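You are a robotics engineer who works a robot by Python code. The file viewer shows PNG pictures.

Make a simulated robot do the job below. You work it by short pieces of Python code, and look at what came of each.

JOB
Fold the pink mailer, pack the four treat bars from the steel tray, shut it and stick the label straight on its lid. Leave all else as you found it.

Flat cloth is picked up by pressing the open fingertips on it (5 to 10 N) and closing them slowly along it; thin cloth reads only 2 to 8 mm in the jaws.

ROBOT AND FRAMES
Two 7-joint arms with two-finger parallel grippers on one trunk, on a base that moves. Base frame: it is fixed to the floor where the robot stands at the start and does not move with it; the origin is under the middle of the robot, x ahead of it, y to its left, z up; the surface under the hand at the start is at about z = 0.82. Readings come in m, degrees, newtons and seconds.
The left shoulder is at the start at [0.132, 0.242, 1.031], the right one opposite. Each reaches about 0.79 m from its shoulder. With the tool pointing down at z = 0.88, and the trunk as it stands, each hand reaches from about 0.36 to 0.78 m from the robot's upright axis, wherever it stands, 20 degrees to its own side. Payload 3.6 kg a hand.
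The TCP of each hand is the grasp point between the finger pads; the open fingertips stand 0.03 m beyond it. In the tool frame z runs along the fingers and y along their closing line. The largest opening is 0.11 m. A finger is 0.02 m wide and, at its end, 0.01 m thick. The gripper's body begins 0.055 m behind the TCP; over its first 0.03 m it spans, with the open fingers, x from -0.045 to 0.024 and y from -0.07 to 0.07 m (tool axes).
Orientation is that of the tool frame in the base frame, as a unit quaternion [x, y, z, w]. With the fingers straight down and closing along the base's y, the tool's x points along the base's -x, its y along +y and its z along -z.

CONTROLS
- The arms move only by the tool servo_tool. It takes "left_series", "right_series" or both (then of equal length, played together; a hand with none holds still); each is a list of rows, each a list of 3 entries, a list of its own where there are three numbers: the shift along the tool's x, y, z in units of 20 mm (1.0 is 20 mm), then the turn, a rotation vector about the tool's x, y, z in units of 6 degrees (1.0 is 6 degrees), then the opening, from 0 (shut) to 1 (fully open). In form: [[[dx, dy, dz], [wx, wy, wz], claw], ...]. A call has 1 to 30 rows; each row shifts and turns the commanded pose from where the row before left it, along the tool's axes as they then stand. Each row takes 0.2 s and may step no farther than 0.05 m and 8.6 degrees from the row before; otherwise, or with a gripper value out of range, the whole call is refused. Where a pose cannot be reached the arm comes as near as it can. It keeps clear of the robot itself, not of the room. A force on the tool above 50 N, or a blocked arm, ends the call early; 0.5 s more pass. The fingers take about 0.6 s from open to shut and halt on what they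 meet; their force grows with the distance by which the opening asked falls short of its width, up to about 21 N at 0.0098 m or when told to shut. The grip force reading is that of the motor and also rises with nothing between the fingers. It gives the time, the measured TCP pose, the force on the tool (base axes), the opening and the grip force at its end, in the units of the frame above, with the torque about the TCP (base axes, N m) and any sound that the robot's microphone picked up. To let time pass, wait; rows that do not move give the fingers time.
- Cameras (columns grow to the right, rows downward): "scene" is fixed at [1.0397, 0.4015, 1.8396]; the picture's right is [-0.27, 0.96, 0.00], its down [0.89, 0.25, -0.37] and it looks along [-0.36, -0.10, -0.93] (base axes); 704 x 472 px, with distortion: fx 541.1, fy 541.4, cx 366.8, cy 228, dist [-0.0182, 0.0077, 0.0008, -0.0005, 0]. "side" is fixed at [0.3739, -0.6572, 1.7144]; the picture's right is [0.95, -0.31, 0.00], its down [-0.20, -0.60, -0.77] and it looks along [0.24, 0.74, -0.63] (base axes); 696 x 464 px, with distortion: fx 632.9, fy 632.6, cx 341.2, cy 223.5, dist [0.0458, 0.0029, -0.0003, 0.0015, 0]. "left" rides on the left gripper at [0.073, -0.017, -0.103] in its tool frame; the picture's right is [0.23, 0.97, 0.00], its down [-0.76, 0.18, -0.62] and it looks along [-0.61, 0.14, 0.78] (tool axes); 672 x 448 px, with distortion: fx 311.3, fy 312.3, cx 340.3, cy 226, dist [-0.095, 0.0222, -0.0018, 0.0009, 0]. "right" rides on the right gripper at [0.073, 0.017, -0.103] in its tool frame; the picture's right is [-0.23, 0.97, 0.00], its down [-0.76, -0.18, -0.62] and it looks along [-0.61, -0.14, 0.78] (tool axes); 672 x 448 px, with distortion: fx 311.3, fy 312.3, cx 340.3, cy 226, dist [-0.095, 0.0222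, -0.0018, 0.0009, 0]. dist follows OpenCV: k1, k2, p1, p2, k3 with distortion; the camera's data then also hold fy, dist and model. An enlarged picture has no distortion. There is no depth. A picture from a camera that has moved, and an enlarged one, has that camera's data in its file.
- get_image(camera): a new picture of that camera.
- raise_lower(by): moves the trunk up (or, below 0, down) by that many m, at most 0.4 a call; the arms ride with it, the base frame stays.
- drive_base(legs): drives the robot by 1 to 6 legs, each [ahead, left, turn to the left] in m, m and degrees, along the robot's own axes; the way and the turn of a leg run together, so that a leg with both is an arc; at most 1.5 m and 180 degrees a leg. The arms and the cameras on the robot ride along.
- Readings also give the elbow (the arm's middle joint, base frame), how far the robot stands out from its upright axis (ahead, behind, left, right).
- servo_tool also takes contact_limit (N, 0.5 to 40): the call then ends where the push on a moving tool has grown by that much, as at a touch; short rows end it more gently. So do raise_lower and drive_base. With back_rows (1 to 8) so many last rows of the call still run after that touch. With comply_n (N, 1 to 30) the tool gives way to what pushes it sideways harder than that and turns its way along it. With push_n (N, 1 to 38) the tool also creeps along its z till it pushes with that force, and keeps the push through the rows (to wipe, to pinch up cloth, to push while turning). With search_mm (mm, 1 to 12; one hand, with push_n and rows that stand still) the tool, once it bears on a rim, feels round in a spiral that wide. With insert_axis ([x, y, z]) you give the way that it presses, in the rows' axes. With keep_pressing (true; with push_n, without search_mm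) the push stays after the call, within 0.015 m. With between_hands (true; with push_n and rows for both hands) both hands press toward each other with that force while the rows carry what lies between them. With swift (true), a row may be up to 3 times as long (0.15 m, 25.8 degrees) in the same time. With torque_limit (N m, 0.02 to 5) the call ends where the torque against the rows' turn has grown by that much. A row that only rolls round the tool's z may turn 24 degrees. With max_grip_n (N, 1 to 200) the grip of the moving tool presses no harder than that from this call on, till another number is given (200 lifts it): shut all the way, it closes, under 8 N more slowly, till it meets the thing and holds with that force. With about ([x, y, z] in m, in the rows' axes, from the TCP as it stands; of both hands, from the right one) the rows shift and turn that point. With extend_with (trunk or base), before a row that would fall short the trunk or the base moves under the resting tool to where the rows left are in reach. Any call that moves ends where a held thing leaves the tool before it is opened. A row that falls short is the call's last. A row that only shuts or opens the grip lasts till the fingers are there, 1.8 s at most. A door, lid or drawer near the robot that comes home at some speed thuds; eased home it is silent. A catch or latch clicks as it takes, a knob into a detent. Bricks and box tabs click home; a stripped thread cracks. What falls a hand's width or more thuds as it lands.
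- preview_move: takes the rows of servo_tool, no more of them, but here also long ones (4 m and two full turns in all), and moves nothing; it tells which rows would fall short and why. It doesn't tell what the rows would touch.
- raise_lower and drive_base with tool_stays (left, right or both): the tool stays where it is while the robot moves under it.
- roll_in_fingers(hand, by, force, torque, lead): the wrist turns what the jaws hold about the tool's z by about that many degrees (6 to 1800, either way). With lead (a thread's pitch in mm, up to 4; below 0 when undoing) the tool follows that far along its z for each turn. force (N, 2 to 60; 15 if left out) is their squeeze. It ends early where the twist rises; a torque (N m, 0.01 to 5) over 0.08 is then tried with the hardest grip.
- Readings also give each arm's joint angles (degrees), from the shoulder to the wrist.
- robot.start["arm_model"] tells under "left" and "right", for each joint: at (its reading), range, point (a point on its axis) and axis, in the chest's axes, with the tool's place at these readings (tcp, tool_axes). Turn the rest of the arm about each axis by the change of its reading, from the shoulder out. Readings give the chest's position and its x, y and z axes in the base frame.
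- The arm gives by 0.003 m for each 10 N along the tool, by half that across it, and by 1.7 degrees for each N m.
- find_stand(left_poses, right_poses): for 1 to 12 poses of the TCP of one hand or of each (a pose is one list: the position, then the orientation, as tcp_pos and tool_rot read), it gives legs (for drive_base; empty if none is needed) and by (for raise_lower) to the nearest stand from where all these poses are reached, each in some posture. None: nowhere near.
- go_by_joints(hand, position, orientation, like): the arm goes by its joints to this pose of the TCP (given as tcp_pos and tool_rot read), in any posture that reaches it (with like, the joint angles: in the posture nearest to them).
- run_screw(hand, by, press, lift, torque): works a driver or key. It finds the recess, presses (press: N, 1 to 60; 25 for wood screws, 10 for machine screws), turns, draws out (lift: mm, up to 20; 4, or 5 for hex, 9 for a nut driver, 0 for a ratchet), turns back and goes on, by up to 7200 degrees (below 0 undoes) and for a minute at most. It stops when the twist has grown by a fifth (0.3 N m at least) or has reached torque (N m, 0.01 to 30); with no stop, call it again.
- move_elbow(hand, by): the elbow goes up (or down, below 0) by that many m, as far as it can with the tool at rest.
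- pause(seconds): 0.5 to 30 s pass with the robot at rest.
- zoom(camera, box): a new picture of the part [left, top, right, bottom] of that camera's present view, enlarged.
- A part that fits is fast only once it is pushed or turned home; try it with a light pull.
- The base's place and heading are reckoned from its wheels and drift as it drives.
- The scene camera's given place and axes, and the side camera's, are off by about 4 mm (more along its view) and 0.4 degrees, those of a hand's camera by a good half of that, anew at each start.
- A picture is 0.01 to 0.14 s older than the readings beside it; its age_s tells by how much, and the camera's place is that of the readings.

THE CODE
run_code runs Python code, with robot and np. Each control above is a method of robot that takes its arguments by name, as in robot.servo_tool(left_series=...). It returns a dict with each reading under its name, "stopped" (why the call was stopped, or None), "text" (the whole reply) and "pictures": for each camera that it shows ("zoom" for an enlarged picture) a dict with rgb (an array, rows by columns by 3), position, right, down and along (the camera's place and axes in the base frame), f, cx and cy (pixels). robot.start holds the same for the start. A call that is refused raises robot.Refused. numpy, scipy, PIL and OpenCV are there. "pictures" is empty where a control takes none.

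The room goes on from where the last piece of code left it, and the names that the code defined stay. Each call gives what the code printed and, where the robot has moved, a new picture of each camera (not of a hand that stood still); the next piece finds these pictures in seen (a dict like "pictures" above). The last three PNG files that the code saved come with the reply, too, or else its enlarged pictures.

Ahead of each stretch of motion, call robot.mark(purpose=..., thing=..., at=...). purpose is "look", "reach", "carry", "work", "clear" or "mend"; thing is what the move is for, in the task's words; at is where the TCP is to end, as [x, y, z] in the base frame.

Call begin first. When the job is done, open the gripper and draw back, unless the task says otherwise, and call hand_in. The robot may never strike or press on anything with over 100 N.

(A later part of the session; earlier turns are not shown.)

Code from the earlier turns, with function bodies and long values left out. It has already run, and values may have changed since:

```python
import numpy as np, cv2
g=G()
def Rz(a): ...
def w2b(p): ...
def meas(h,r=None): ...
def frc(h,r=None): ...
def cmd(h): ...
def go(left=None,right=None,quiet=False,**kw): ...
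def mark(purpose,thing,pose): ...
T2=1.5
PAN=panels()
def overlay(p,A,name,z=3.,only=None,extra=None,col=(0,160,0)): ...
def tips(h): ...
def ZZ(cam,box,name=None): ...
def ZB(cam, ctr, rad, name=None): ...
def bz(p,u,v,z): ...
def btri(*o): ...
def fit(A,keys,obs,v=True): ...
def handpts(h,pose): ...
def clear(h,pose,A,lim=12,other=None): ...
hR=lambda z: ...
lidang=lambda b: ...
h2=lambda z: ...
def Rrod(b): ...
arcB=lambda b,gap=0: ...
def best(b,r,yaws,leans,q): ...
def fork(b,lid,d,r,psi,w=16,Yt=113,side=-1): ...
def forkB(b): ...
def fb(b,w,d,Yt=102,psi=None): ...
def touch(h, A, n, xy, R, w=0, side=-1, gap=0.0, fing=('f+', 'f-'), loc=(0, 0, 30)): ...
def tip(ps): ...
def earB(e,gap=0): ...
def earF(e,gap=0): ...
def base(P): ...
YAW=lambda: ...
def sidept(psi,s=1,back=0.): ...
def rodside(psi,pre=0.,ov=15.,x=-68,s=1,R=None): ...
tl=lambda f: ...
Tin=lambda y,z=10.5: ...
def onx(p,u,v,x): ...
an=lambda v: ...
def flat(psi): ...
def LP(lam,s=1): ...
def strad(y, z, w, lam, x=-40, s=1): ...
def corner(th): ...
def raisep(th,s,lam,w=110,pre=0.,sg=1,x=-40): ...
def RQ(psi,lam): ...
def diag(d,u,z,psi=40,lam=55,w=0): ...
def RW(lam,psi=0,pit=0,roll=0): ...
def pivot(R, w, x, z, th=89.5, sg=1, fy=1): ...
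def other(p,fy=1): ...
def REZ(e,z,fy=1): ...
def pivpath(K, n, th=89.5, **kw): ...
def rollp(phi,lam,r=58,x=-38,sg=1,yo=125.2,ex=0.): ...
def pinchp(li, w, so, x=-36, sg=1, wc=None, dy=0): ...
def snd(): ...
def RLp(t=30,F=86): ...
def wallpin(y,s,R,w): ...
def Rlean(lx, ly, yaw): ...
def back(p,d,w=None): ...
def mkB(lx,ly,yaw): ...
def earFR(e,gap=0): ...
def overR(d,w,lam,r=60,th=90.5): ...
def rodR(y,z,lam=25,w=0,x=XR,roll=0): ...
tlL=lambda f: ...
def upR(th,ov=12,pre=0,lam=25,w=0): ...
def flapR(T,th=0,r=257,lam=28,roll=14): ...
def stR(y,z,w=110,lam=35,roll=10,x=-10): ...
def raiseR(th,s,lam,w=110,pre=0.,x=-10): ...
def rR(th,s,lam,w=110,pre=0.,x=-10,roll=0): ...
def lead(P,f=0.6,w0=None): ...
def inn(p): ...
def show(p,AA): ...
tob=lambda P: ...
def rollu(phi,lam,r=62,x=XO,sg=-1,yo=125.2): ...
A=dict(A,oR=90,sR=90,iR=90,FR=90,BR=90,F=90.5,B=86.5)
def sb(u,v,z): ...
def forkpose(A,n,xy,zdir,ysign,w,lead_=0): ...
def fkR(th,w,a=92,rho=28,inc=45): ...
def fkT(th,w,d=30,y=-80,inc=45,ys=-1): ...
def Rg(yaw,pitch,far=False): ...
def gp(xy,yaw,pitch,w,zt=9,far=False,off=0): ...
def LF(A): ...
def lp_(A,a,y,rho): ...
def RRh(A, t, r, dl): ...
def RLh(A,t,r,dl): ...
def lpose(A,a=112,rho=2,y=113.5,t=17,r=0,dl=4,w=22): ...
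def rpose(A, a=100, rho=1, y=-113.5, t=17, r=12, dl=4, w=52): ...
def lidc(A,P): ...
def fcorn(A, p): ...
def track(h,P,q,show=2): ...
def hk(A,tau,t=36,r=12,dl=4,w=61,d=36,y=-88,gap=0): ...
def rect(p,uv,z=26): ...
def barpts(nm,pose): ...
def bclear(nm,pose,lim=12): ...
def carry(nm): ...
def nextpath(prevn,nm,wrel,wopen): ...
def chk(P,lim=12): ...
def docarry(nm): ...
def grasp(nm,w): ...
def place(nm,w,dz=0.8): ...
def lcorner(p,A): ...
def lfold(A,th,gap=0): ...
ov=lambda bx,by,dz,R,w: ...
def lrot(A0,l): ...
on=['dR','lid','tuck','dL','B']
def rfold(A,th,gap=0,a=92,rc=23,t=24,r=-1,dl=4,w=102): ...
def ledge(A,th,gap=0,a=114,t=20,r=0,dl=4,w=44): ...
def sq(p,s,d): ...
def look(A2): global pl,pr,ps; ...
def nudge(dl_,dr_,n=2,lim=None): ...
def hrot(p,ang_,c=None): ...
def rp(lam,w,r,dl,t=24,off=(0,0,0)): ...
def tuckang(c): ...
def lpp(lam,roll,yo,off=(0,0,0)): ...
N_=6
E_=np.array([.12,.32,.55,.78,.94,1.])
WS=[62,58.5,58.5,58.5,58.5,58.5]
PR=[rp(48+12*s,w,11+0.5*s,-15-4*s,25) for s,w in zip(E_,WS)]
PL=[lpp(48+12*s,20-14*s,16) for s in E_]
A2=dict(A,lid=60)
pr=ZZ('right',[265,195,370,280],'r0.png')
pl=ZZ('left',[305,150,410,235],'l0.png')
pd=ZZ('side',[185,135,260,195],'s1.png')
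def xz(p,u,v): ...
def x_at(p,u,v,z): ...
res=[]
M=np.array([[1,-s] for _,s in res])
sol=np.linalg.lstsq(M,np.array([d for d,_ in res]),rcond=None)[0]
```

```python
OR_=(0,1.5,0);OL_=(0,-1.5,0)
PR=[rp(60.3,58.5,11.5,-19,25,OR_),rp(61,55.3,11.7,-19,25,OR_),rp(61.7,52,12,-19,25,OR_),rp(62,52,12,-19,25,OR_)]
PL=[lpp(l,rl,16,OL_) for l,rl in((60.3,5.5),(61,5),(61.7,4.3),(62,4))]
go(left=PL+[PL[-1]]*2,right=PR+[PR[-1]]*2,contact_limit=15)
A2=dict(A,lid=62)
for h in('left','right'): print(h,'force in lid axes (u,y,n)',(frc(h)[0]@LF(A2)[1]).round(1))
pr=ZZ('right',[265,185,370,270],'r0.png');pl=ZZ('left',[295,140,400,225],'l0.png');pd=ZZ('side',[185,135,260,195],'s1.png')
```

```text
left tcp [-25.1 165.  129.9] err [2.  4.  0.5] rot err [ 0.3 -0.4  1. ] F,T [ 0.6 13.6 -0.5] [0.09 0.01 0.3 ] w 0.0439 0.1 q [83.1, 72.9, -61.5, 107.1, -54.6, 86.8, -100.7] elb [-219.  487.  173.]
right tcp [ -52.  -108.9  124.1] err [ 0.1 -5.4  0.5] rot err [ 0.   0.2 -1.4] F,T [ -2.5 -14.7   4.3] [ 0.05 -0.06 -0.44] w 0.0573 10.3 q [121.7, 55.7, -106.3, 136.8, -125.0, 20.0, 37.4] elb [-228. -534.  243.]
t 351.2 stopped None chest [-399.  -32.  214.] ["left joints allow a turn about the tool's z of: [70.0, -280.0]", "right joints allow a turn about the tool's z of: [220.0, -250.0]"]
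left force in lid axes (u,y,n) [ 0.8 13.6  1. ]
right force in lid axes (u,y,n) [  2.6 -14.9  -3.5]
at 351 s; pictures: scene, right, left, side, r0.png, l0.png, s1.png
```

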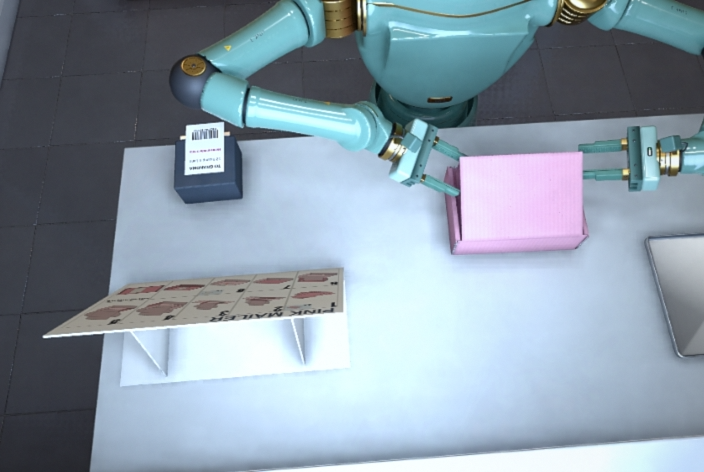

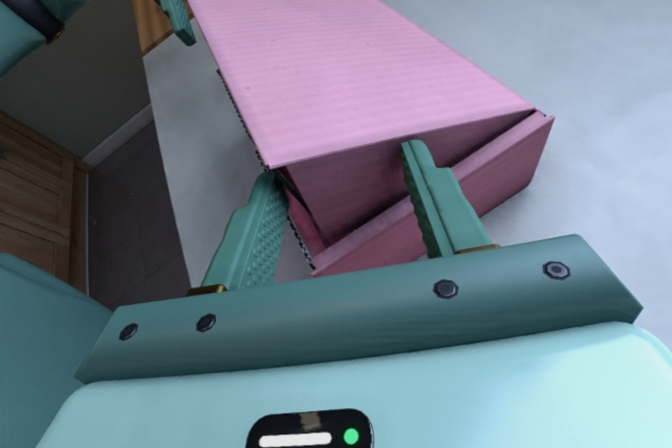

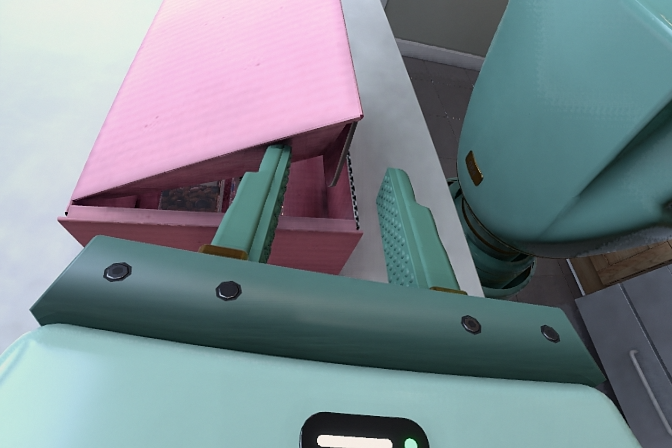

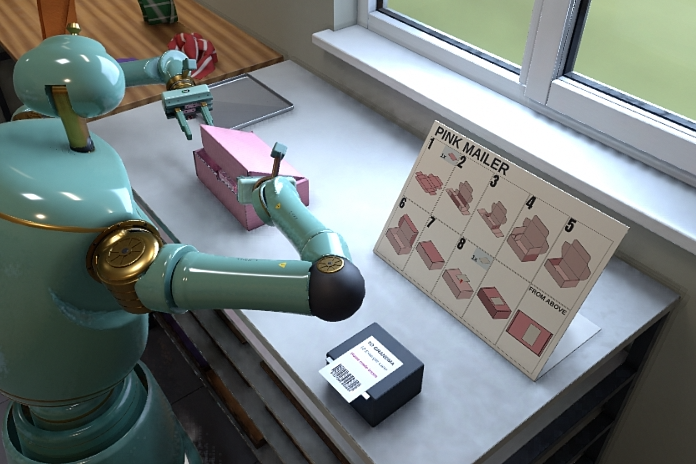

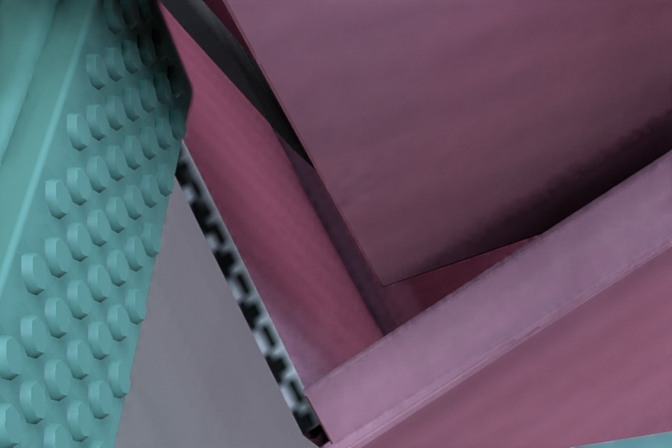

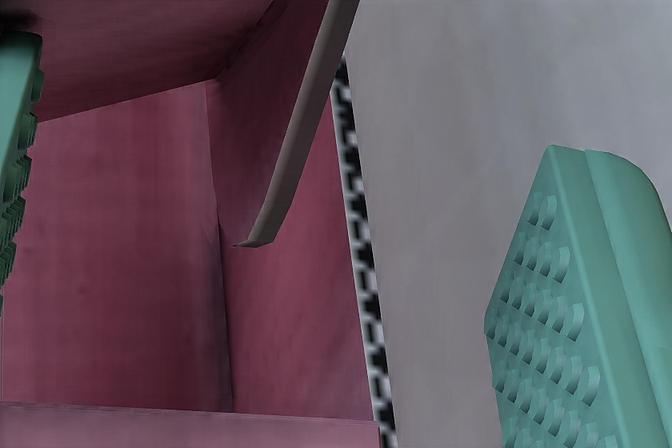

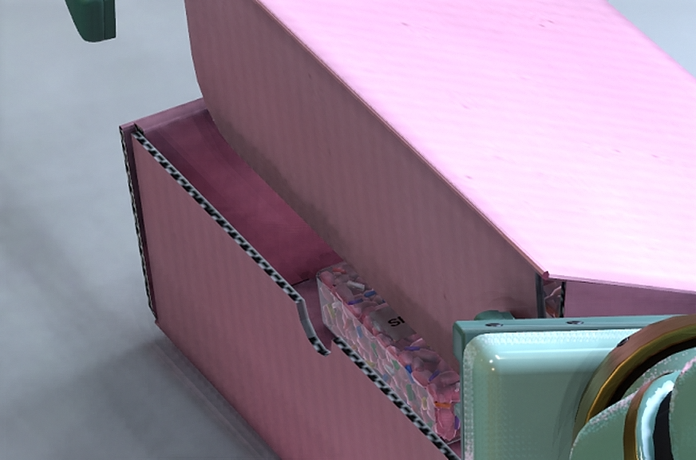

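```python
pl=ZZ('left',[210,100,375,210],'l0.png');ps=ZZ('scene',[555,140,630,210],'s0.png');pr=ZZ('right',[340,100,505,210],'r0.png')
```

```text
at 351 s; pictures: l0.png, s0.png, r0.png
```

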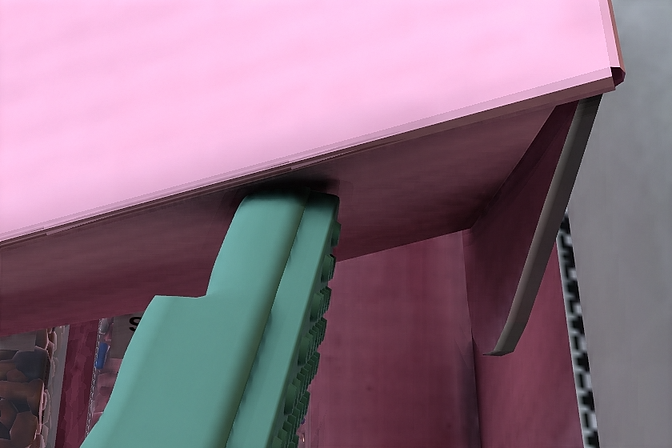

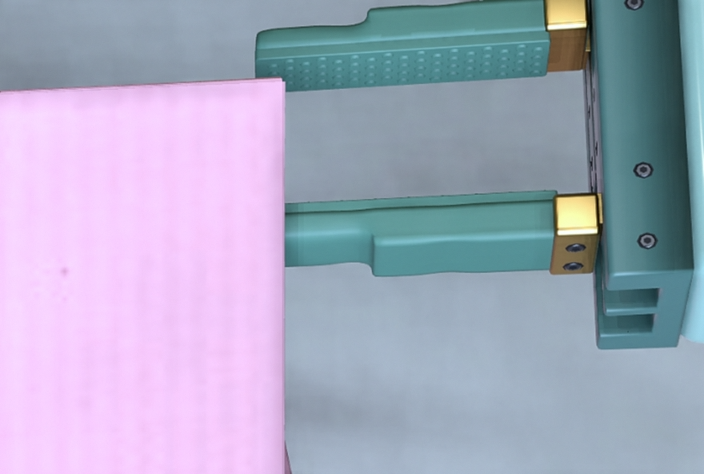

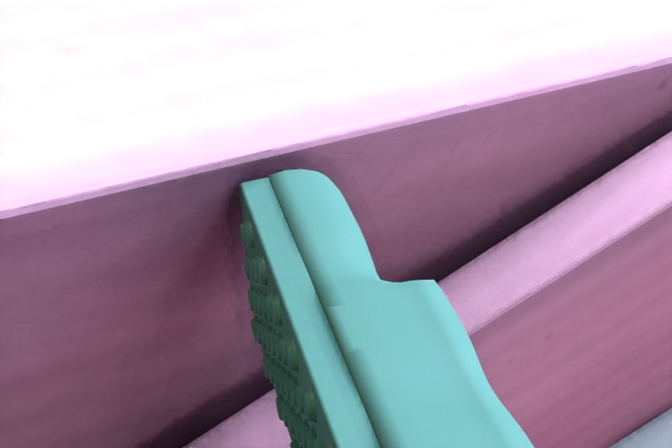

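```python
E_=np.array([.1,.3,.52,.74,.92,1.])
PR=[rp(62+11*s,52,12-6*s,-19-3*s,25,(0,1.5-0.5*s,0)) for s in E_]
PL=[lpp(62+11*s,4-4*s,16,(0,-1.5+0.7*min(1,2*s),-0.2*s)) for s in E_]
track('right',PR,np.array(g.last['right_joint angles']),show=0)
go(left=PL+[PL[-1]]*2,right=PR+[PR[-1]]*2,contact_limit=9)
A2=dict(A,lid=73)
for h in('left','right'): print(h,'force in lid axes (u,y,n)',(frc(h)[0]@LF(A2)[1]).round(1))
pr=ZZ('right',[200,90,530,310],'r0.png');pl=ZZ('left',[200,90,440,250],'l0.png');pd=ZZ('side',[180,120,315,230],'s1.png')
```

```text
worst 0.0 maxstep 3.7 margin 4.9 min elbowZ 226 end [ 116.   54. -103.  139. -140.   28.   39.] [-221. -529.  226.]
left tcp [-33.9 167.3 111.2] err [ 1.1  4.7 -0.5] rot err [ 0.3 -0.   1.1] F,T [ 1.7 10.7 -1. ] [0.12 0.01 0.26] w 0.0441 0.1 q [80.6, 73.5, -62.7, 107.6, -53.8, 86.7, -100.4] elb [-224.  490.  166.]
right tcp [ -59.4 -104.6  107.4] err [ 0.1 -2.5  1.9] rot err [ 0.   0.  -0.6] F,T [ -2.4 -10.9   3.7] [ 0.03 -0.12 -0.15] w 0.0557 6.1 q [115.8, 55.3, -102.5, 139.9, -140.1, 28.3, 39.7] elb [-224. -533.  225.]
t 353.0 stopped None chest [-399.  -32.  214.] ["left joints allow a turn about the tool's z of: [70.0, -280.0]", "right joints allow a turn about the tool's z of: [220.0, -240.0]"]
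left force in lid axes (u,y,n) [-0.6 10.8  0.9]
right force in lid axes (u,y,n) [  2.  -11.1  -3.2]
at 353 s; pictures: scene, right, left, side, r0.png, l0.png, s1.png
```

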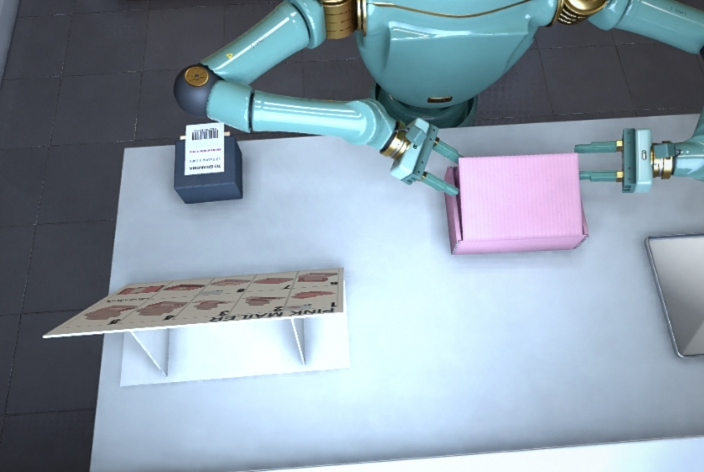

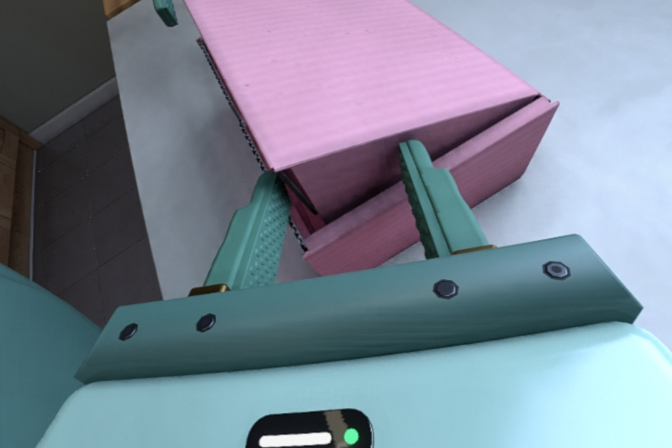

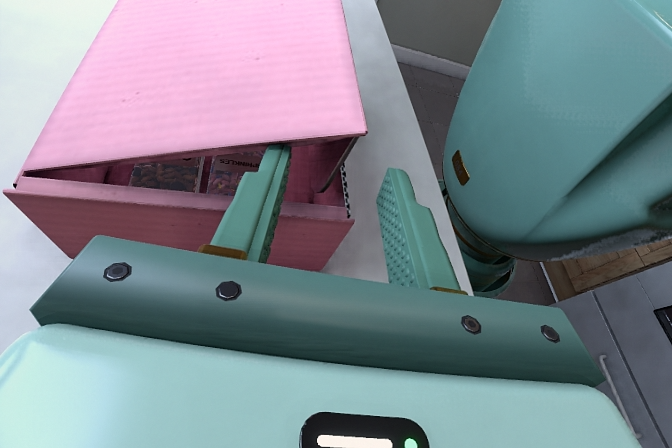

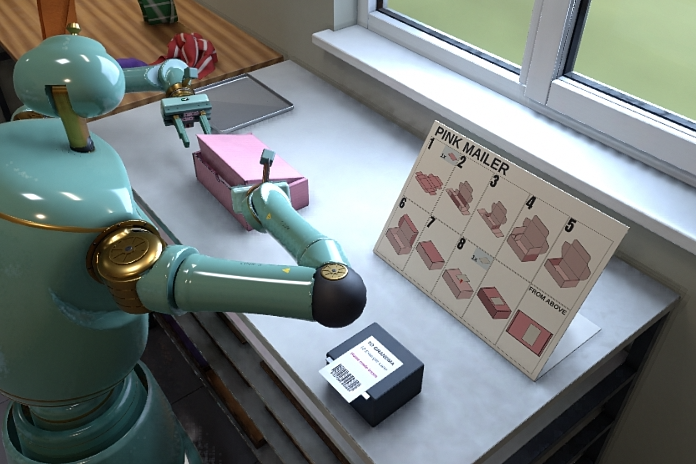

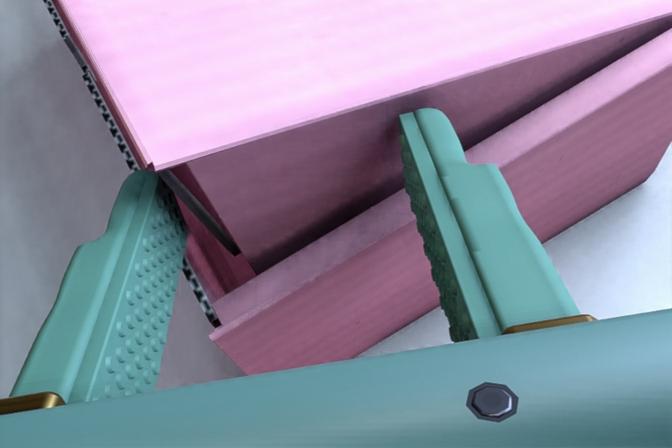

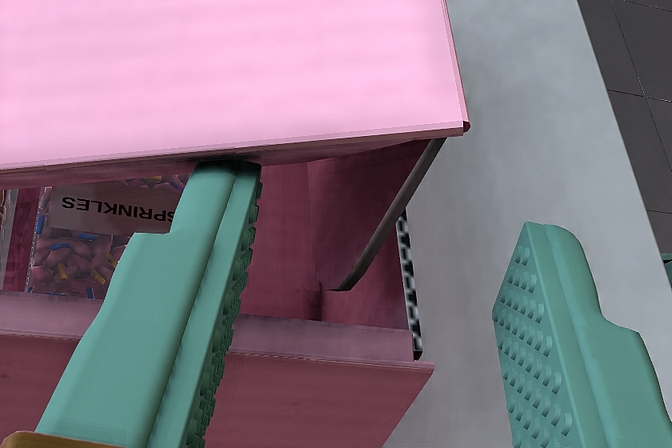

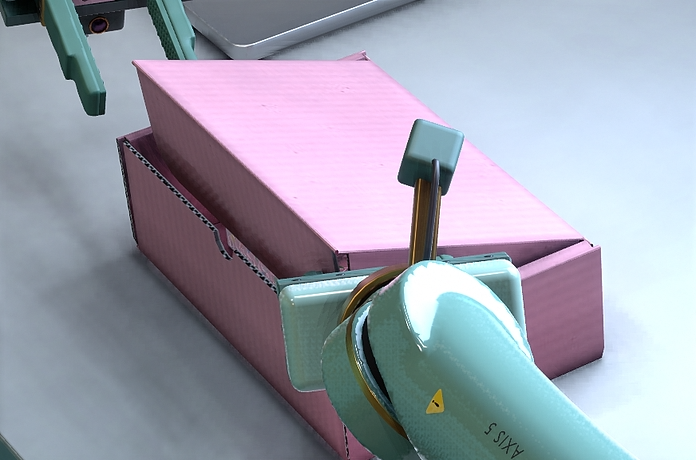

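```python
A2=dict(A,lid=73,tuck=103,dR=89,dL=120)
mr=(meas('right')[0],meas('right')[1],55.7);print('meas',fcorn(A2,mr).tolist(),'cmd',fcorn(A2,cmd('right')).tolist())
pr=ZZ('right',[200,60,575,310],'r0.png');overlay(pr,A2,'o1.png',z=0,only=['lid','dR','sR'],extra=tips('right'))
OFF=(0,1.0,0)
K=[(52,6,-22),(60,3,-22),(68,-4,-21),(72,-14,-20),(72,-23,-18),(66,-27,-17),(60,-28,-16),(56,-28,-16)]
PRc=[rp(73,w,r_,dl,25,OFF) for w,r_,dl in K]
D2=fcorn(A2,mr)[2]-fcorn(A2,cmd('right'))[2];print('defl',D2)
for p in PRc:
    pp=(p[0]+LF(A2)[1]@D2,p[1],p[2]);H=lidc(A2,handpts('right',pp)['f-']);m=(H[:,0]<155)&(H[:,1]>-112)
    print(fcorn(A2,pp)[1],'max rho over lid',H[m,2].max() if m.any() else None,{k:v for k,v in clear('right',pp,A2,8).items()})
track('right',PRc,np.array(g.last['right_joint angles']),show=3)
```

```text
meas [[140.8, -88.0, 15.3], [138.4, -95.8, 33.5], [88.4, -109.2, -0.7], [86.0, -117.0, 17.6]] cmd [[139.3, -86.4, 16.8], [136.8, -94.3, 35.0], [90.0, -105.7, 1.8], [87.5, -113.6, 20.0]]
defl [-1.6 -3.5 -2.5]
[135.2 -97.8  32.5] max rho over lid 35.1 {'f+:lid': -0.9, 'f+:dR': -1.5, 'f-:lid': 4.5, 'f-:tuck': -1.5, 'f-:dR': 2.8}
[143.7 -93.8  32.1] max rho over lid 34.3 {'f+:lid': -0.8, 'f+:dR': -1.4, 'f-:lid': 4.2, 'f-:tuck': -1.5}
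[153.4 -87.3  26.4] max rho over lid 26.4 {'f+:lid': -0.8, 'f+:dR': -1.3, 'f-:lid': 3.7, 'f-:tuck': -1.0}
[158.9 -80.7  15.1] max rho over lid -3.1 {'f+:lid': -1.0, 'f+:dR': -1.4, 'f-:lid': -0.0, 'f-:tuck': -0.0}
[158.7 -76.6   3.6] max rho over lid -6.5 {'f+:lid': -1.4, 'f+:dR': -1.4, 'f-:lid': 1.7, 'f-:tuck': 1.7}
[153.2 -78.2  -0.2] max rho over lid -0.2 {'f+:lid': -1.4, 'f+:dR': -1.5, 'f-:lid': -1.3, 'f-:tuck': -1.0}
[148.2 -81.1  -0.3] max rho over lid -0.3 {'f+:lid': -1.4, 'f+:dR': -1.5, 'f-:lid': -1.2, 'f-:tuck': 0.7}
[145.  -83.2   0.8] max rho over lid 0.8 {'f+:lid': -1.4, 'f+:dR': -1.5, 'f-:lid': -1.3, 'f-:tuck': 0.5}
  worst 0.0 maxstep 9.2 margin 4.3 min elbowZ 226 end [ 120.   50.  -98.  134. -111.   36.   49.] [-206. -515.  248.]
      [ 115.   54. -103.  139. -140.   28.   39.] [-221. -529.  226.]
      [ 120.   51.  -99.  138. -125.   36.   48.] [-207. -516.  246.]
      [ 120.   50.  -98.  134. -111.   36.   50.] [-206. -515.  249.]
at 353 s; pictures: r0.png, o1.png
```

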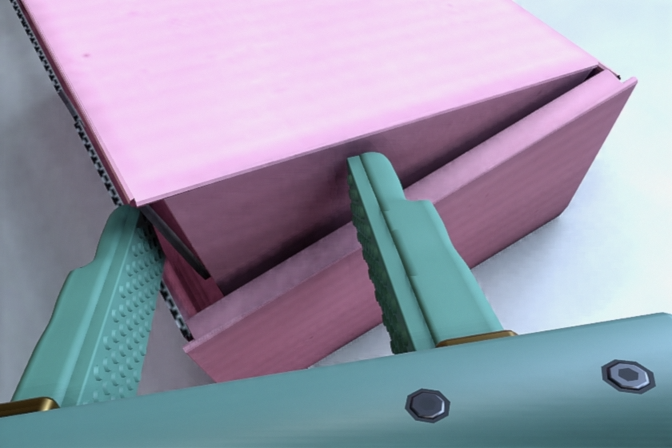

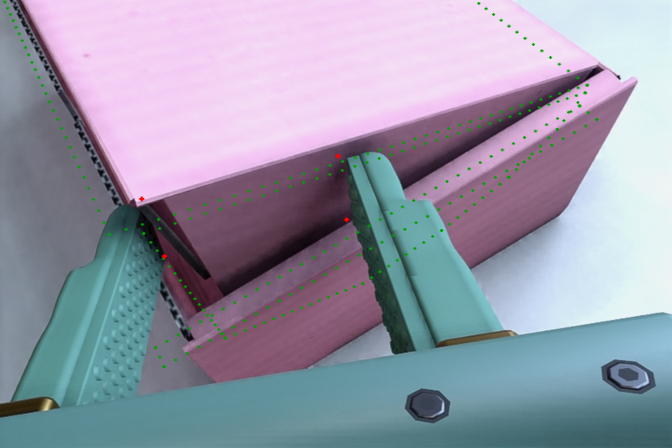

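```python
pl=ZZ('left',[0,40,420,320],'l0.png');ps=ZB('scene',(0,15,80),125,'s0.png');pd=ZZ('side',[180,120,315,230],'s1.png')
```

```text
at 353 s; pictures: l0.png, s0.png, s1.png
```

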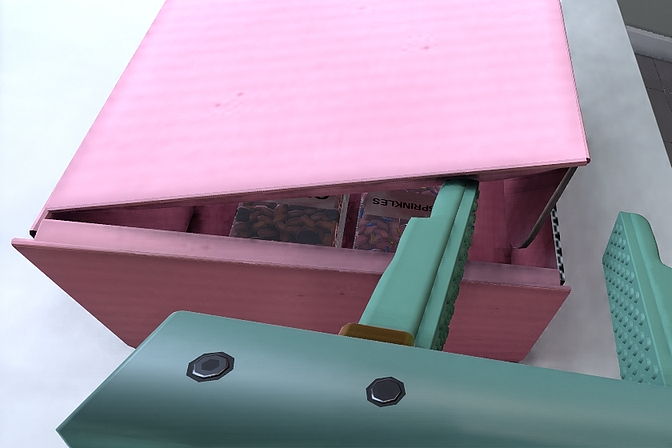

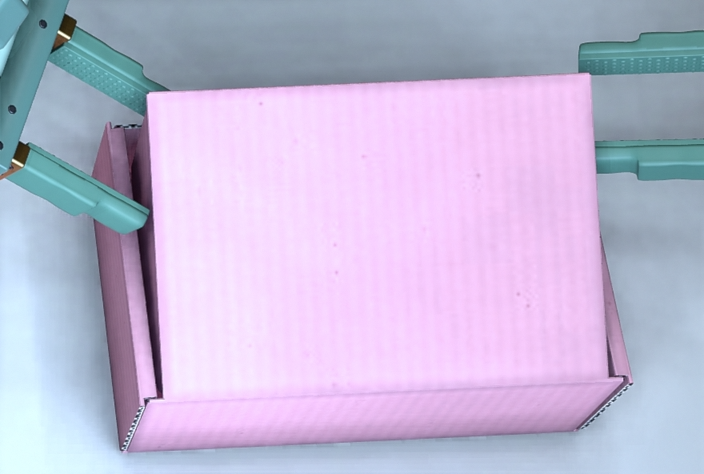

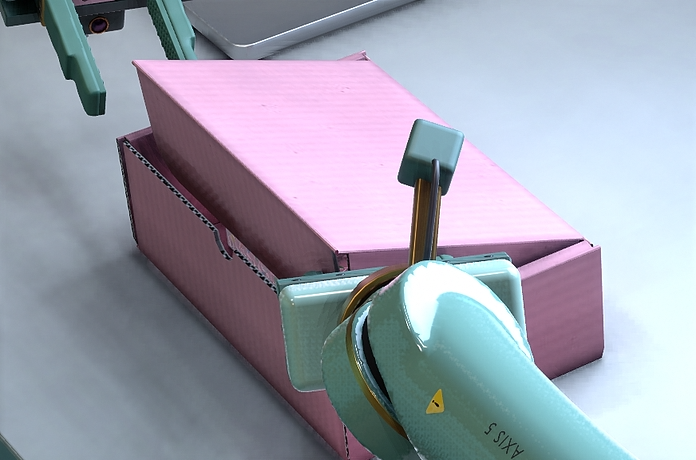

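```python
PT={'lidFR':[(pr,135,203),(ps,147,93),(pd,336,252)],'lidFL':[(pl,588,163),(ps,591,73),(pd,133,62)],'hingeR':[(pr,598,66),(ps,162,398),(pd,583,239)],'hingeL':[(pl,48,210),(ps,609,377)],
'wRB':[(pr,637,79),(ps,143,403),(pd,601,246)],'wRF':[(pr,184,349),(ps,107,123)],'wLB':[(pl,11,240),(ps,632,383),(pd,365,52)],'wLF':[(pl,571,288),(pd,116,138)],'bRB':[(pr,562,216),(ps,122,451),(pd,603,357)]}
TP={}
for k,v in PT.items():
    x,e=btri(*v);TP[k]=x;print(k,x,e,'box',(YAW().T@(x-[A['x'],A['y'],0])).round(1))
for a_,b_ in(('lidFR','lidFL'),('hingeR','hingeL'),('lidFR','hingeR'),('lidFL','hingeL'),('wRB','wRF'),('wLB','wLF'),('wRB','wLB'),('wRB','bRB')):
    d=TP[b_]-TP[a_];print(a_,b_,np.linalg.norm(d).round(1),'az',np.degrees(np.arctan2(d[1],d[0])).round(1),'el',np.degrees(np.arcsin(d[2]/np.linalg.norm(d))).round(1))
print('right tips',tips('right').round(1).tolist());print('left tips',tips('left').round(1).tolist())
```

```text
lidFR [-74.4 -84.8 127.9] [0.0032, 0.0015, 0.002] box [ -58.3 -110.3  127.9]
lidFL [-49.9 138.9 128.3] [0.0027, 0.0016, 0.0014] box [-63.6 114.7 128.3]
hingeR [  68.9 -102.5   78. ] [0.0015, 0.0006, 0.0015] box [  86.1 -108.9   78. ]
hingeL [ 95.  123.3  79. ] [0.0013, 0.0013] box [ 82.1 118.4  79. ]
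wRB [  70.9 -113.7   78.7] [0.0016, 0.0016, 0.0013] box [  89.5 -119.7   78.7]
wRF [-84.9 -98.   82.3] [0.001, 0.001] box [ -67.  -124.8   82.3]
wLB [ 99.2 133.9  77.4] [0.0023, 0.0008, 0.0018] box [ 84.8 129.5  77.4]
wLF [-60.4 151.4  76.5] [0.0023, 0.0023] box [-75.7 125.7  76.5]
bRB [  70.7 -113.2    4.1] [0.0023, 0.0015, 0.0018] box [  89.3 -119.2    4.1]
lidFR lidFL 225.0 az 83.7 el 0.1
hingeR hingeL 227.3 az 83.4 el 0.3
lidFR hingeR 152.8 az -7.0 el -19.1
lidFL hingeL 153.9 az -6.1 el -18.7
wRB wRF 156.6 az 174.2 el 1.3
wLB wLF 160.6 az 173.7 el -0.3
wRB wLB 249.2 az 83.5 el -0.3
wRB bRB 74.6 az 111.8 el -89.6
right tips [[-19.9, -90.4, 103.1], [-68.8, -63.6, 104.2], [-24.4, -97.7, 85.0], [-73.2, -70.9, 86.1]]
left tips [[-63.9, 143.2, 112.7], [-21.8, 130.9, 108.5], [-63.7, 150.1, 93.9], [-21.6, 137.8, 89.7]]
at 353 s; pictures: none, as the robot has not moved
```

```python
def xf(A,n):
    if n=='base': return Rz(A.get('yaw',0)),np.array([A.get('x',0),A.get('y',0),A.get('z',0.)])
    par,hp,d,_=PAN[n];R,t=xf(A,par);hp=np.array([hp[0],hp[1],T2]);ax=np.cross([d[0],d[1],0],[0,0,1])
    Ri=cv2.Rodrigues(ax*np.radians(float(A.get(n,0))))[0]
    return R@Ri,R@(hp-Ri@hp)+t
ML={'lidFR':('lid',(307.5,-112.5,0)),'lidFL':('lid',(307.5,112.5,0)),'hingeR':('lid',(153.3,-113,0)),'hingeL':('lid',(153.3,113,0)),'wRB':('oR',(80.5,-198,0)),'wRF':('oR',(-80.5,-198,0)),'wLB':('oL',(80.5,198,0)),'wLF':('oL',(-80.5,198,0)),'bRB':('base',(80.5,-125,0))}
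obs=[(p,u,v)+ML[k] for k,vv in PT.items() for p,u,v in vv]
A3=fit(dict(A,x=6,y=18,z=2,yaw=-6.5,B=92,lid=69),['x','y','z','yaw','B','lid'],obs);A3.update(tuck=103,dR=90,dL=125)
print('meas',fcorn(A3,mr).tolist())
Dw=(mr[0]+mr[1]@[10,0,30])-(cmd('right')[0]+cmd('right')[1]@[10,0,30]);print(Dw)
K=[(52,6,-22),(60,3,-22),(68,-4,-21),(74,-14,-20),(75,-25,-18),(69,-31,-17),(61,-33,-16),(56,-34,-16)]
PRc=[rp(73,w,r_,dl,25,OFF) for w,r_,dl in K]
for p in PRc:
    pp=(p[0]+Dw,p[1],p[2]);H=lidc(A3,handpts('right',pp)['f-']);m=(H[:,0]<155)&(H[:,1]>-112)
    print(fcorn(A3,pp)[[1,2]].tolist(),'max rho over lid',H[m,2].max() if m.any() else None,{k:v for k,v in clear('right',pp,A3,8).items() if k[:2]!='f+' or k[-1]=='R' and k[-2]!='d'})
```

```text
{'x': 6.2, 'y': 19.2, 'z': 2.6, 'yaw': -6.5, 'B': 92.6, 'lid': 68.7} res mm [-3.8  1.2  0.5  0.8  1.5 -0.2  2.4  0.5 -0.7  2.   1.6 -0.7 -1.6 -1.3  0.6  0.7  1.5 -2.4  1.6 -1.2  0.8  1.6 -0.9  0.9 -2.1  2.1  1.6 -0.9 -2.8
  1.7 -0.5 -0.2  2.   1.4  2.1  1.4  1.  -3.1  2.3  1.4  1.8 -2.4 -1.5  1.3 -2.2  2.7  2.4 -0.7]
meas [[144.3, -90.2, 20.4], [141.8, -98.0, 38.7], [92.4, -112.4, 4.1], [90.0, -120.2, 22.4]]
[ 0.358  -2.6024  1.9016]
[[140.2, -99.0, 38.2], [93.9, -111.5, 4.6]] max rho over lid 40.8 {'f+:oR': 6.3, 'f+:sR': 6.2, 'f+:iR': 6.7, 'f-:tuck': -1.4}
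[[148.7, -94.9, 37.8], [93.9, -111.5, 4.6]] max rho over lid 38.9 {'f+:oR': 6.1, 'f+:sR': 6.0, 'f+:iR': 6.9, 'f-:tuck': -0.6}
[[158.3, -88.2, 32.1], [93.9, -111.5, 4.6]] max rho over lid None {'f+:oR': 5.7, 'f+:sR': 5.7, 'f+:iR': 7.3, 'f-:tuck': 5.1}
[[165.5, -80.6, 20.7], [93.9, -111.5, 4.6]] max rho over lid None {'f+:oR': 5.8, 'f+:sR': 5.7, 'f+:iR': 7.8, 'f-:lid': 6.3, 'f-:tuck': 6.2}
[[165.8, -75.1, 6.3], [93.9, -111.5, 4.6]] max rho over lid None {'f+:oR': 6.5, 'f+:sR': 6.3, 'f+:iR': 7.9, 'f-:lid': 6.8, 'f-:tuck': 6.8}
[[159.7, -76.2, 0.3], [93.9, -111.5, 4.6]] max rho over lid -9.2 {'f+:oR': 7.2, 'f+:sR': 7.0, 'f-:lid': 3.5, 'f-:tuck': 3.5}
[[153.1, -80.2, 0.1], [93.9, -111.5, 4.6]] max rho over lid 0.1 {'f+:oR': 7.5, 'f+:sR': 7.1, 'f-:lid': -1.4, 'f-:tuck': -0.9}
[[149.1, -82.7, 0.8], [93.9, -111.5, 4.6]] max rho over lid 0.8 {'f+:oR': 7.6, 'f+:sR': 7.3, 'f-:lid': -1.5, 'f-:tuck': -0.1}
at 353 s; pictures: none, as the robot has not moved
```

```python
K=[(57,5,-22),(63,1,-22),(69,-5,-21),(73,-12,-20),(73,-19,-19),(73,-26,-18),(70,-32,-17),(65,-36,-16),(60,-38,-16),(60,-38.5,-16)]
PRc=[rp(73,w,r_,dl,25,OFF) for w,r_,dl in K]
for p in PRc:
    pp=(p[0]+Dw,p[1],p[2]);print(fcorn(A3,pp)[1].tolist(),{k:v for k,v in clear('right',pp,A3,7).items() if k[:2]!='f+' or k[-1]=='R' and k[-2]!='d'})
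q=track('right',PRc,np.array(g.last['right_joint angles']),show=0)
mark('work','lid of the mailer',PRc[-1]);go(right=PRc+[PRc[-1]]*2,contact_limit=12)
for h in('left','right'): print(h,'force in lid axes (u,y,n)',(frc(h)[0]@LF(A3)[1]).round(1))
pr=ZZ('right',[170,60,560,320],'r0.png');pl=ZZ('left',[200,90,440,250],'l0.png');pd=ZZ('side',[180,120,315,230],'s1.png')
```

```text
[145.1, -96.8, 38.7] {'f+:oR': 6.2, 'f+:sR': 6.1, 'f+:iR': 6.8, 'f-:tuck': -1.5}
[152.1, -92.9, 36.6] {'f+:oR': 6.0, 'f+:sR': 6.0, 'f-:tuck': 1.8}
[159.5, -87.3, 31.1] {'f+:oR': 5.7, 'f+:sR': 5.7, 'f-:tuck': 5.7}
[164.4, -82.0, 23.1] {'f+:oR': 5.7, 'f+:sR': 5.6, 'f-:lid': 6.9, 'f-:tuck': 6.4}
[164.7, -78.8, 14.4] {'f+:oR': 6.0, 'f+:sR': 5.9, 'f-:lid': 4.4, 'f-:tuck': 4.4}
[164.0, -75.8, 5.6] {'f+:oR': 6.6, 'f+:sR': 6.4, 'f-:lid': 5.4, 'f-:tuck': 5.4}
[160.2, -75.3, -1.1] {'f-:lid': 4.6, 'f-:tuck': 4.6}
[155.2, -77.0, -4.4] {'f-:lid': 3.1, 'f-:tuck': 3.1}
[151.0, -79.3, -4.5] {'f-:lid': 3.0, 'f-:tuck': 3.8}
[150.8, -79.1, -5.0] {'f-:lid': 3.5, 'f-:tuck': 4.3}
  worst 0.0 maxstep 7.3 margin 4.3 min elbowZ 226 end [121.  48. -96. 130. -99.  39.  48.] [-199. -508.  255.]
left tcp [-35.2 164.6 111.1] err [-0.1  1.9 -0.6] rot err [ 0.3 -0.1  0.2] F,T [ 0.6  1.3 -0.4] [-0.    0.02  0.03] w 0.0448 0.1 q [80.9, 73.1, -62.6, 107.9, -53.9, 87.1, -100.1] elb [-221.  487.  162.]
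right tcp [-52.5 -90.7 131.7] err [-0.6  0.5 -1. ] rot err [-0.2 -0.1 -0.2] F,T [-0.5 -1.5  1.1] [ 0.02 -0.01  0.02] w 0.0603 0.3 q [123.2, 48.5, -97.5, 131.2, -99.5, 38.9, 49.6] elb [-200. -510.  259.]
t 356.3 stopped None chest [-398.  -32.  211.] ["right joints allow a turn about the tool's z of: [130.0, -220.0]"]
left force in lid axes (u,y,n) [-0.6  1.4  0.2]
right force in lid axes (u,y,n) [ 0.7 -1.5 -0.9]
at 356 s; pictures: scene, right, left, side, r0.png, l0.png, s1.png
```

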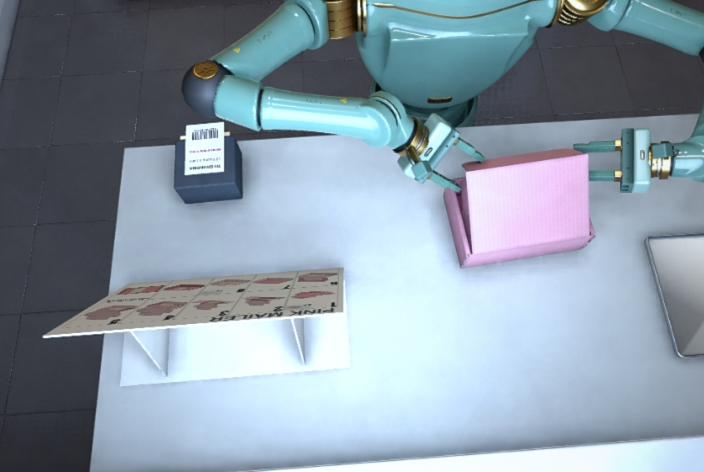

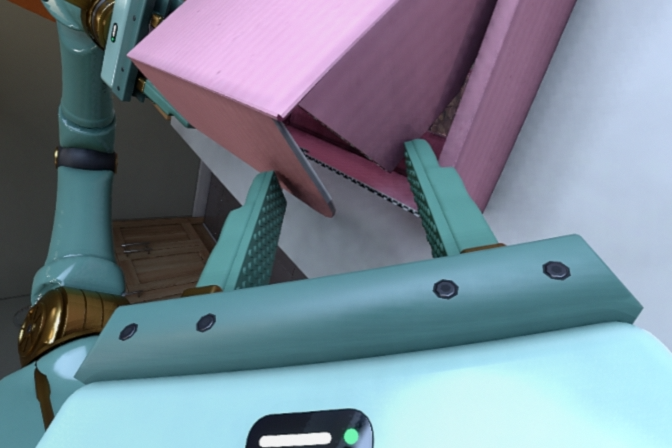

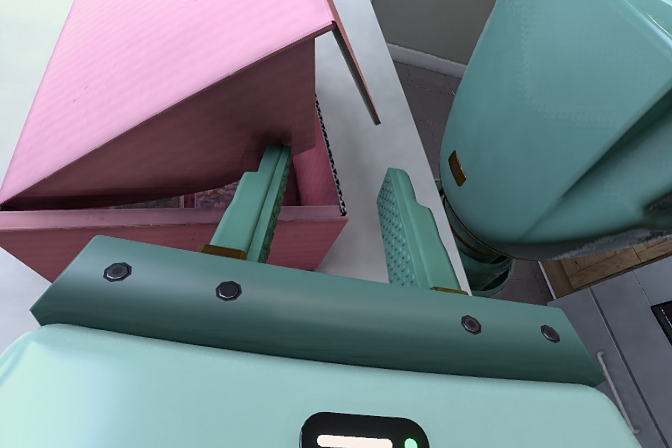

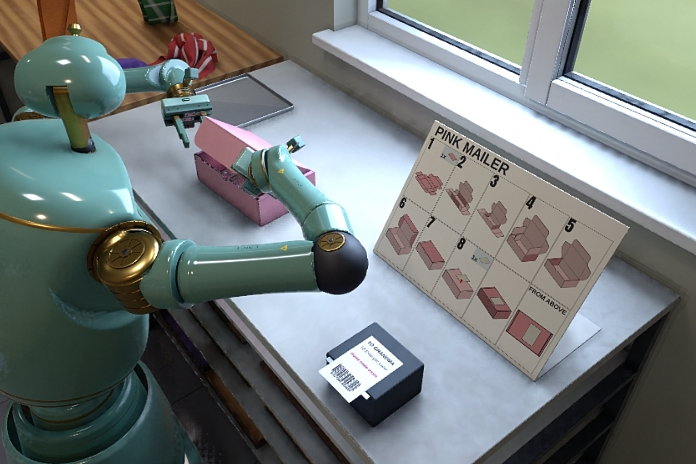

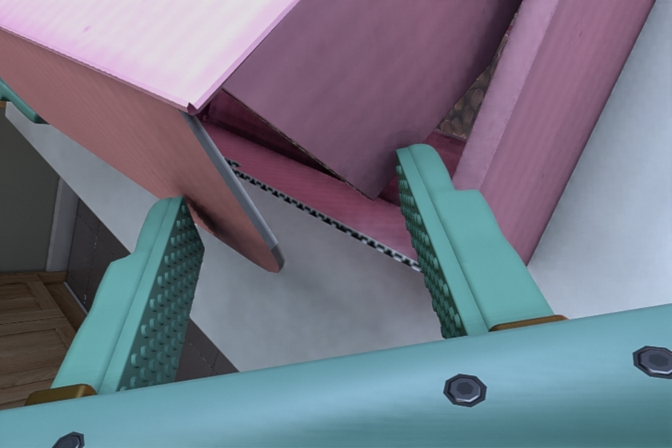

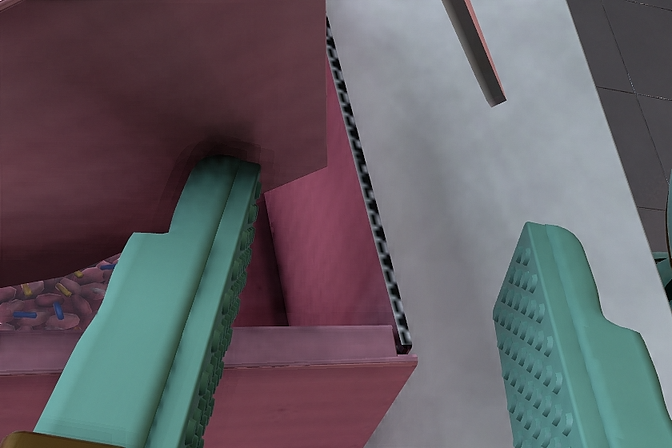

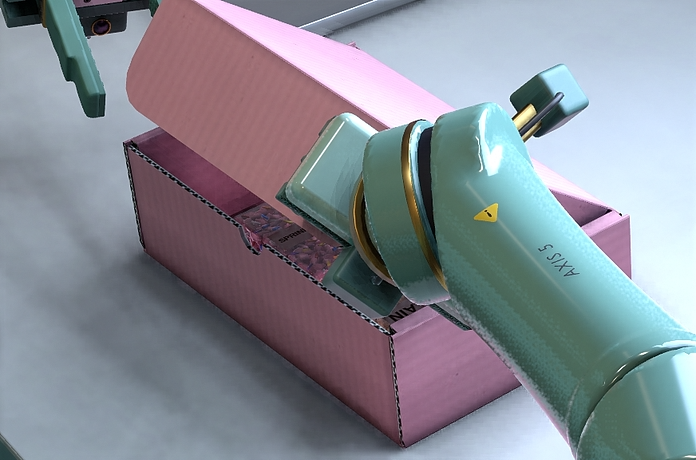

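```python
pr=ZZ('right',[110,0,600,327],'r0.png');pl=ZZ('left',[0,0,420,280],'l0.png');ps=ZB('scene',(10,25,90),135,'s0.png')
```

```text
at 356 s; pictures: r0.png, l0.png, s0.png
```

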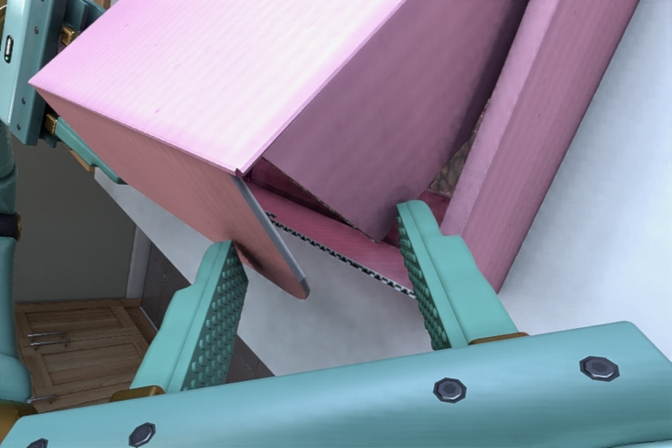

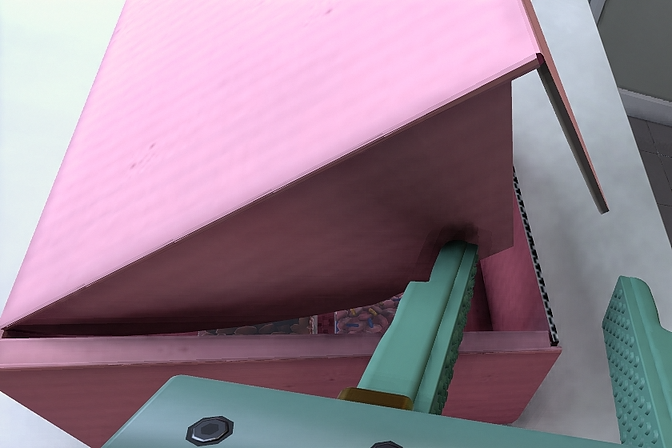

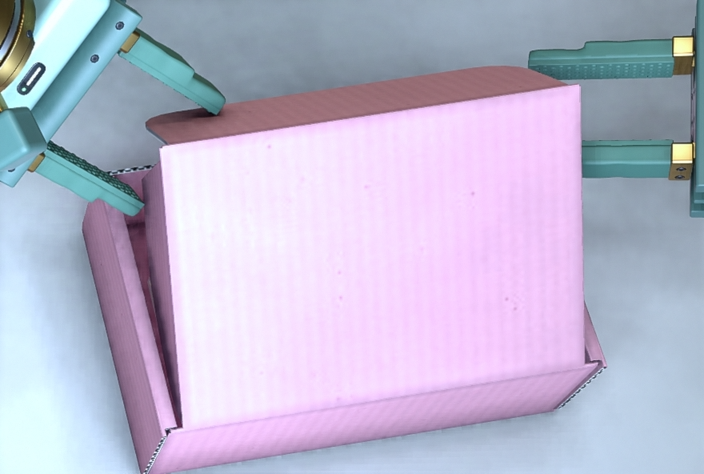

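```python
PT={'lidFR':[(pr,238,173),(ps,161,147)],'lidFL':[(pl,539,58),(ps,580,85),(pr,28,81)],'hingeR':[(ps,182,428)],'hingeL':[(pl,1,328),(ps,585,363)],
'wRB':[(ps,165,436),(pd,630,216)],'wRF':[(ps,101,172),(pd,392,337)],'wLB':[(ps,606,366)],'wLF':[(pl,561,347),(pd,123,145)]}
obs=[(p,u,v)+ML[k] for k,vv in PT.items() for p,u,v in vv]+[(pl,512,245,'dL',(277.5,176,0)),(pr,379,240,'dR',(277.5,-176,0)),(pr,307,296,'tuck',(368,-100,1.5)),(pl,604,211,'tuck',(368,100,1.5)),(pd,403,446,'base',(-80.5,-125,0)),(ps,146,124,'tuck',(360,-104,0))]
A=fit(dict(A3,x=15,y=28,yaw=-13,B=90,lid=50,tuck=70,dL=100,dR=100),['x','y','z','yaw','B','lid','tuck','dL','dR'],obs)
o=on+['F','sL','sR']
overlay(pr,A,'o1.png',z=0,only=o,extra=tips('right'));overlay(pl,A,'o2.png',z=0,only=o,extra=tips('left'));overlay(ps,A,'o3.png',z=0,only=o)
mr=(meas('right')[0],meas('right')[1],60.3);ml=(meas('left')[0],meas('left')[1],44.8)
print(fcorn(A,mr).tolist());print(lidc(A,[ml[0]+ml[1]@[10,sy*28.3,30] for sy in(1,-1)]).tolist());print(clear('right',mr,A,10),clear('left',ml,A,10))
```

```text
{'x': 20.9, 'y': 22.0, 'z': 2.2, 'yaw': -0.0, 'B': 90.5, 'lid': 52.8, 'tuck': 87.1, 'dL': 106.6, 'dR': 95.7} res mm [-1.5  0.4 -0.1  1.6  2.5  0.7  0.2  2.7 -1.   0.1  0.2  2.2  1.5 -0.9  1.   4.2 -3.   0.1  1.  -0.4 -2.8 -0.1  1.  -0.3  1.5  0.9  4.6  1.9  1.
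 -3.9  1.5 -0.4 -0.7  1.4 -0.4  0.4  1.4  2.   0.9  2.   1.4  1.2]
[[157.8, -68.4, 41.4], [164.9, -70.9, 60.0], [111.0, -109.2, 53.8], [118.0, -111.6, 72.4]]
[[159.3, 120.7, 73.6], [112.9, 104.1, 45.8]]
{'f+:oR': 8.0, 'f+:sR': 5.6, 'f+:iR': 5.6, 'f+:dR': 1.1, 'f-:tuck': 0.5} {'f-:dL': 1.9}
at 356 s; pictures: o1.png, o2.png, o3.png
```

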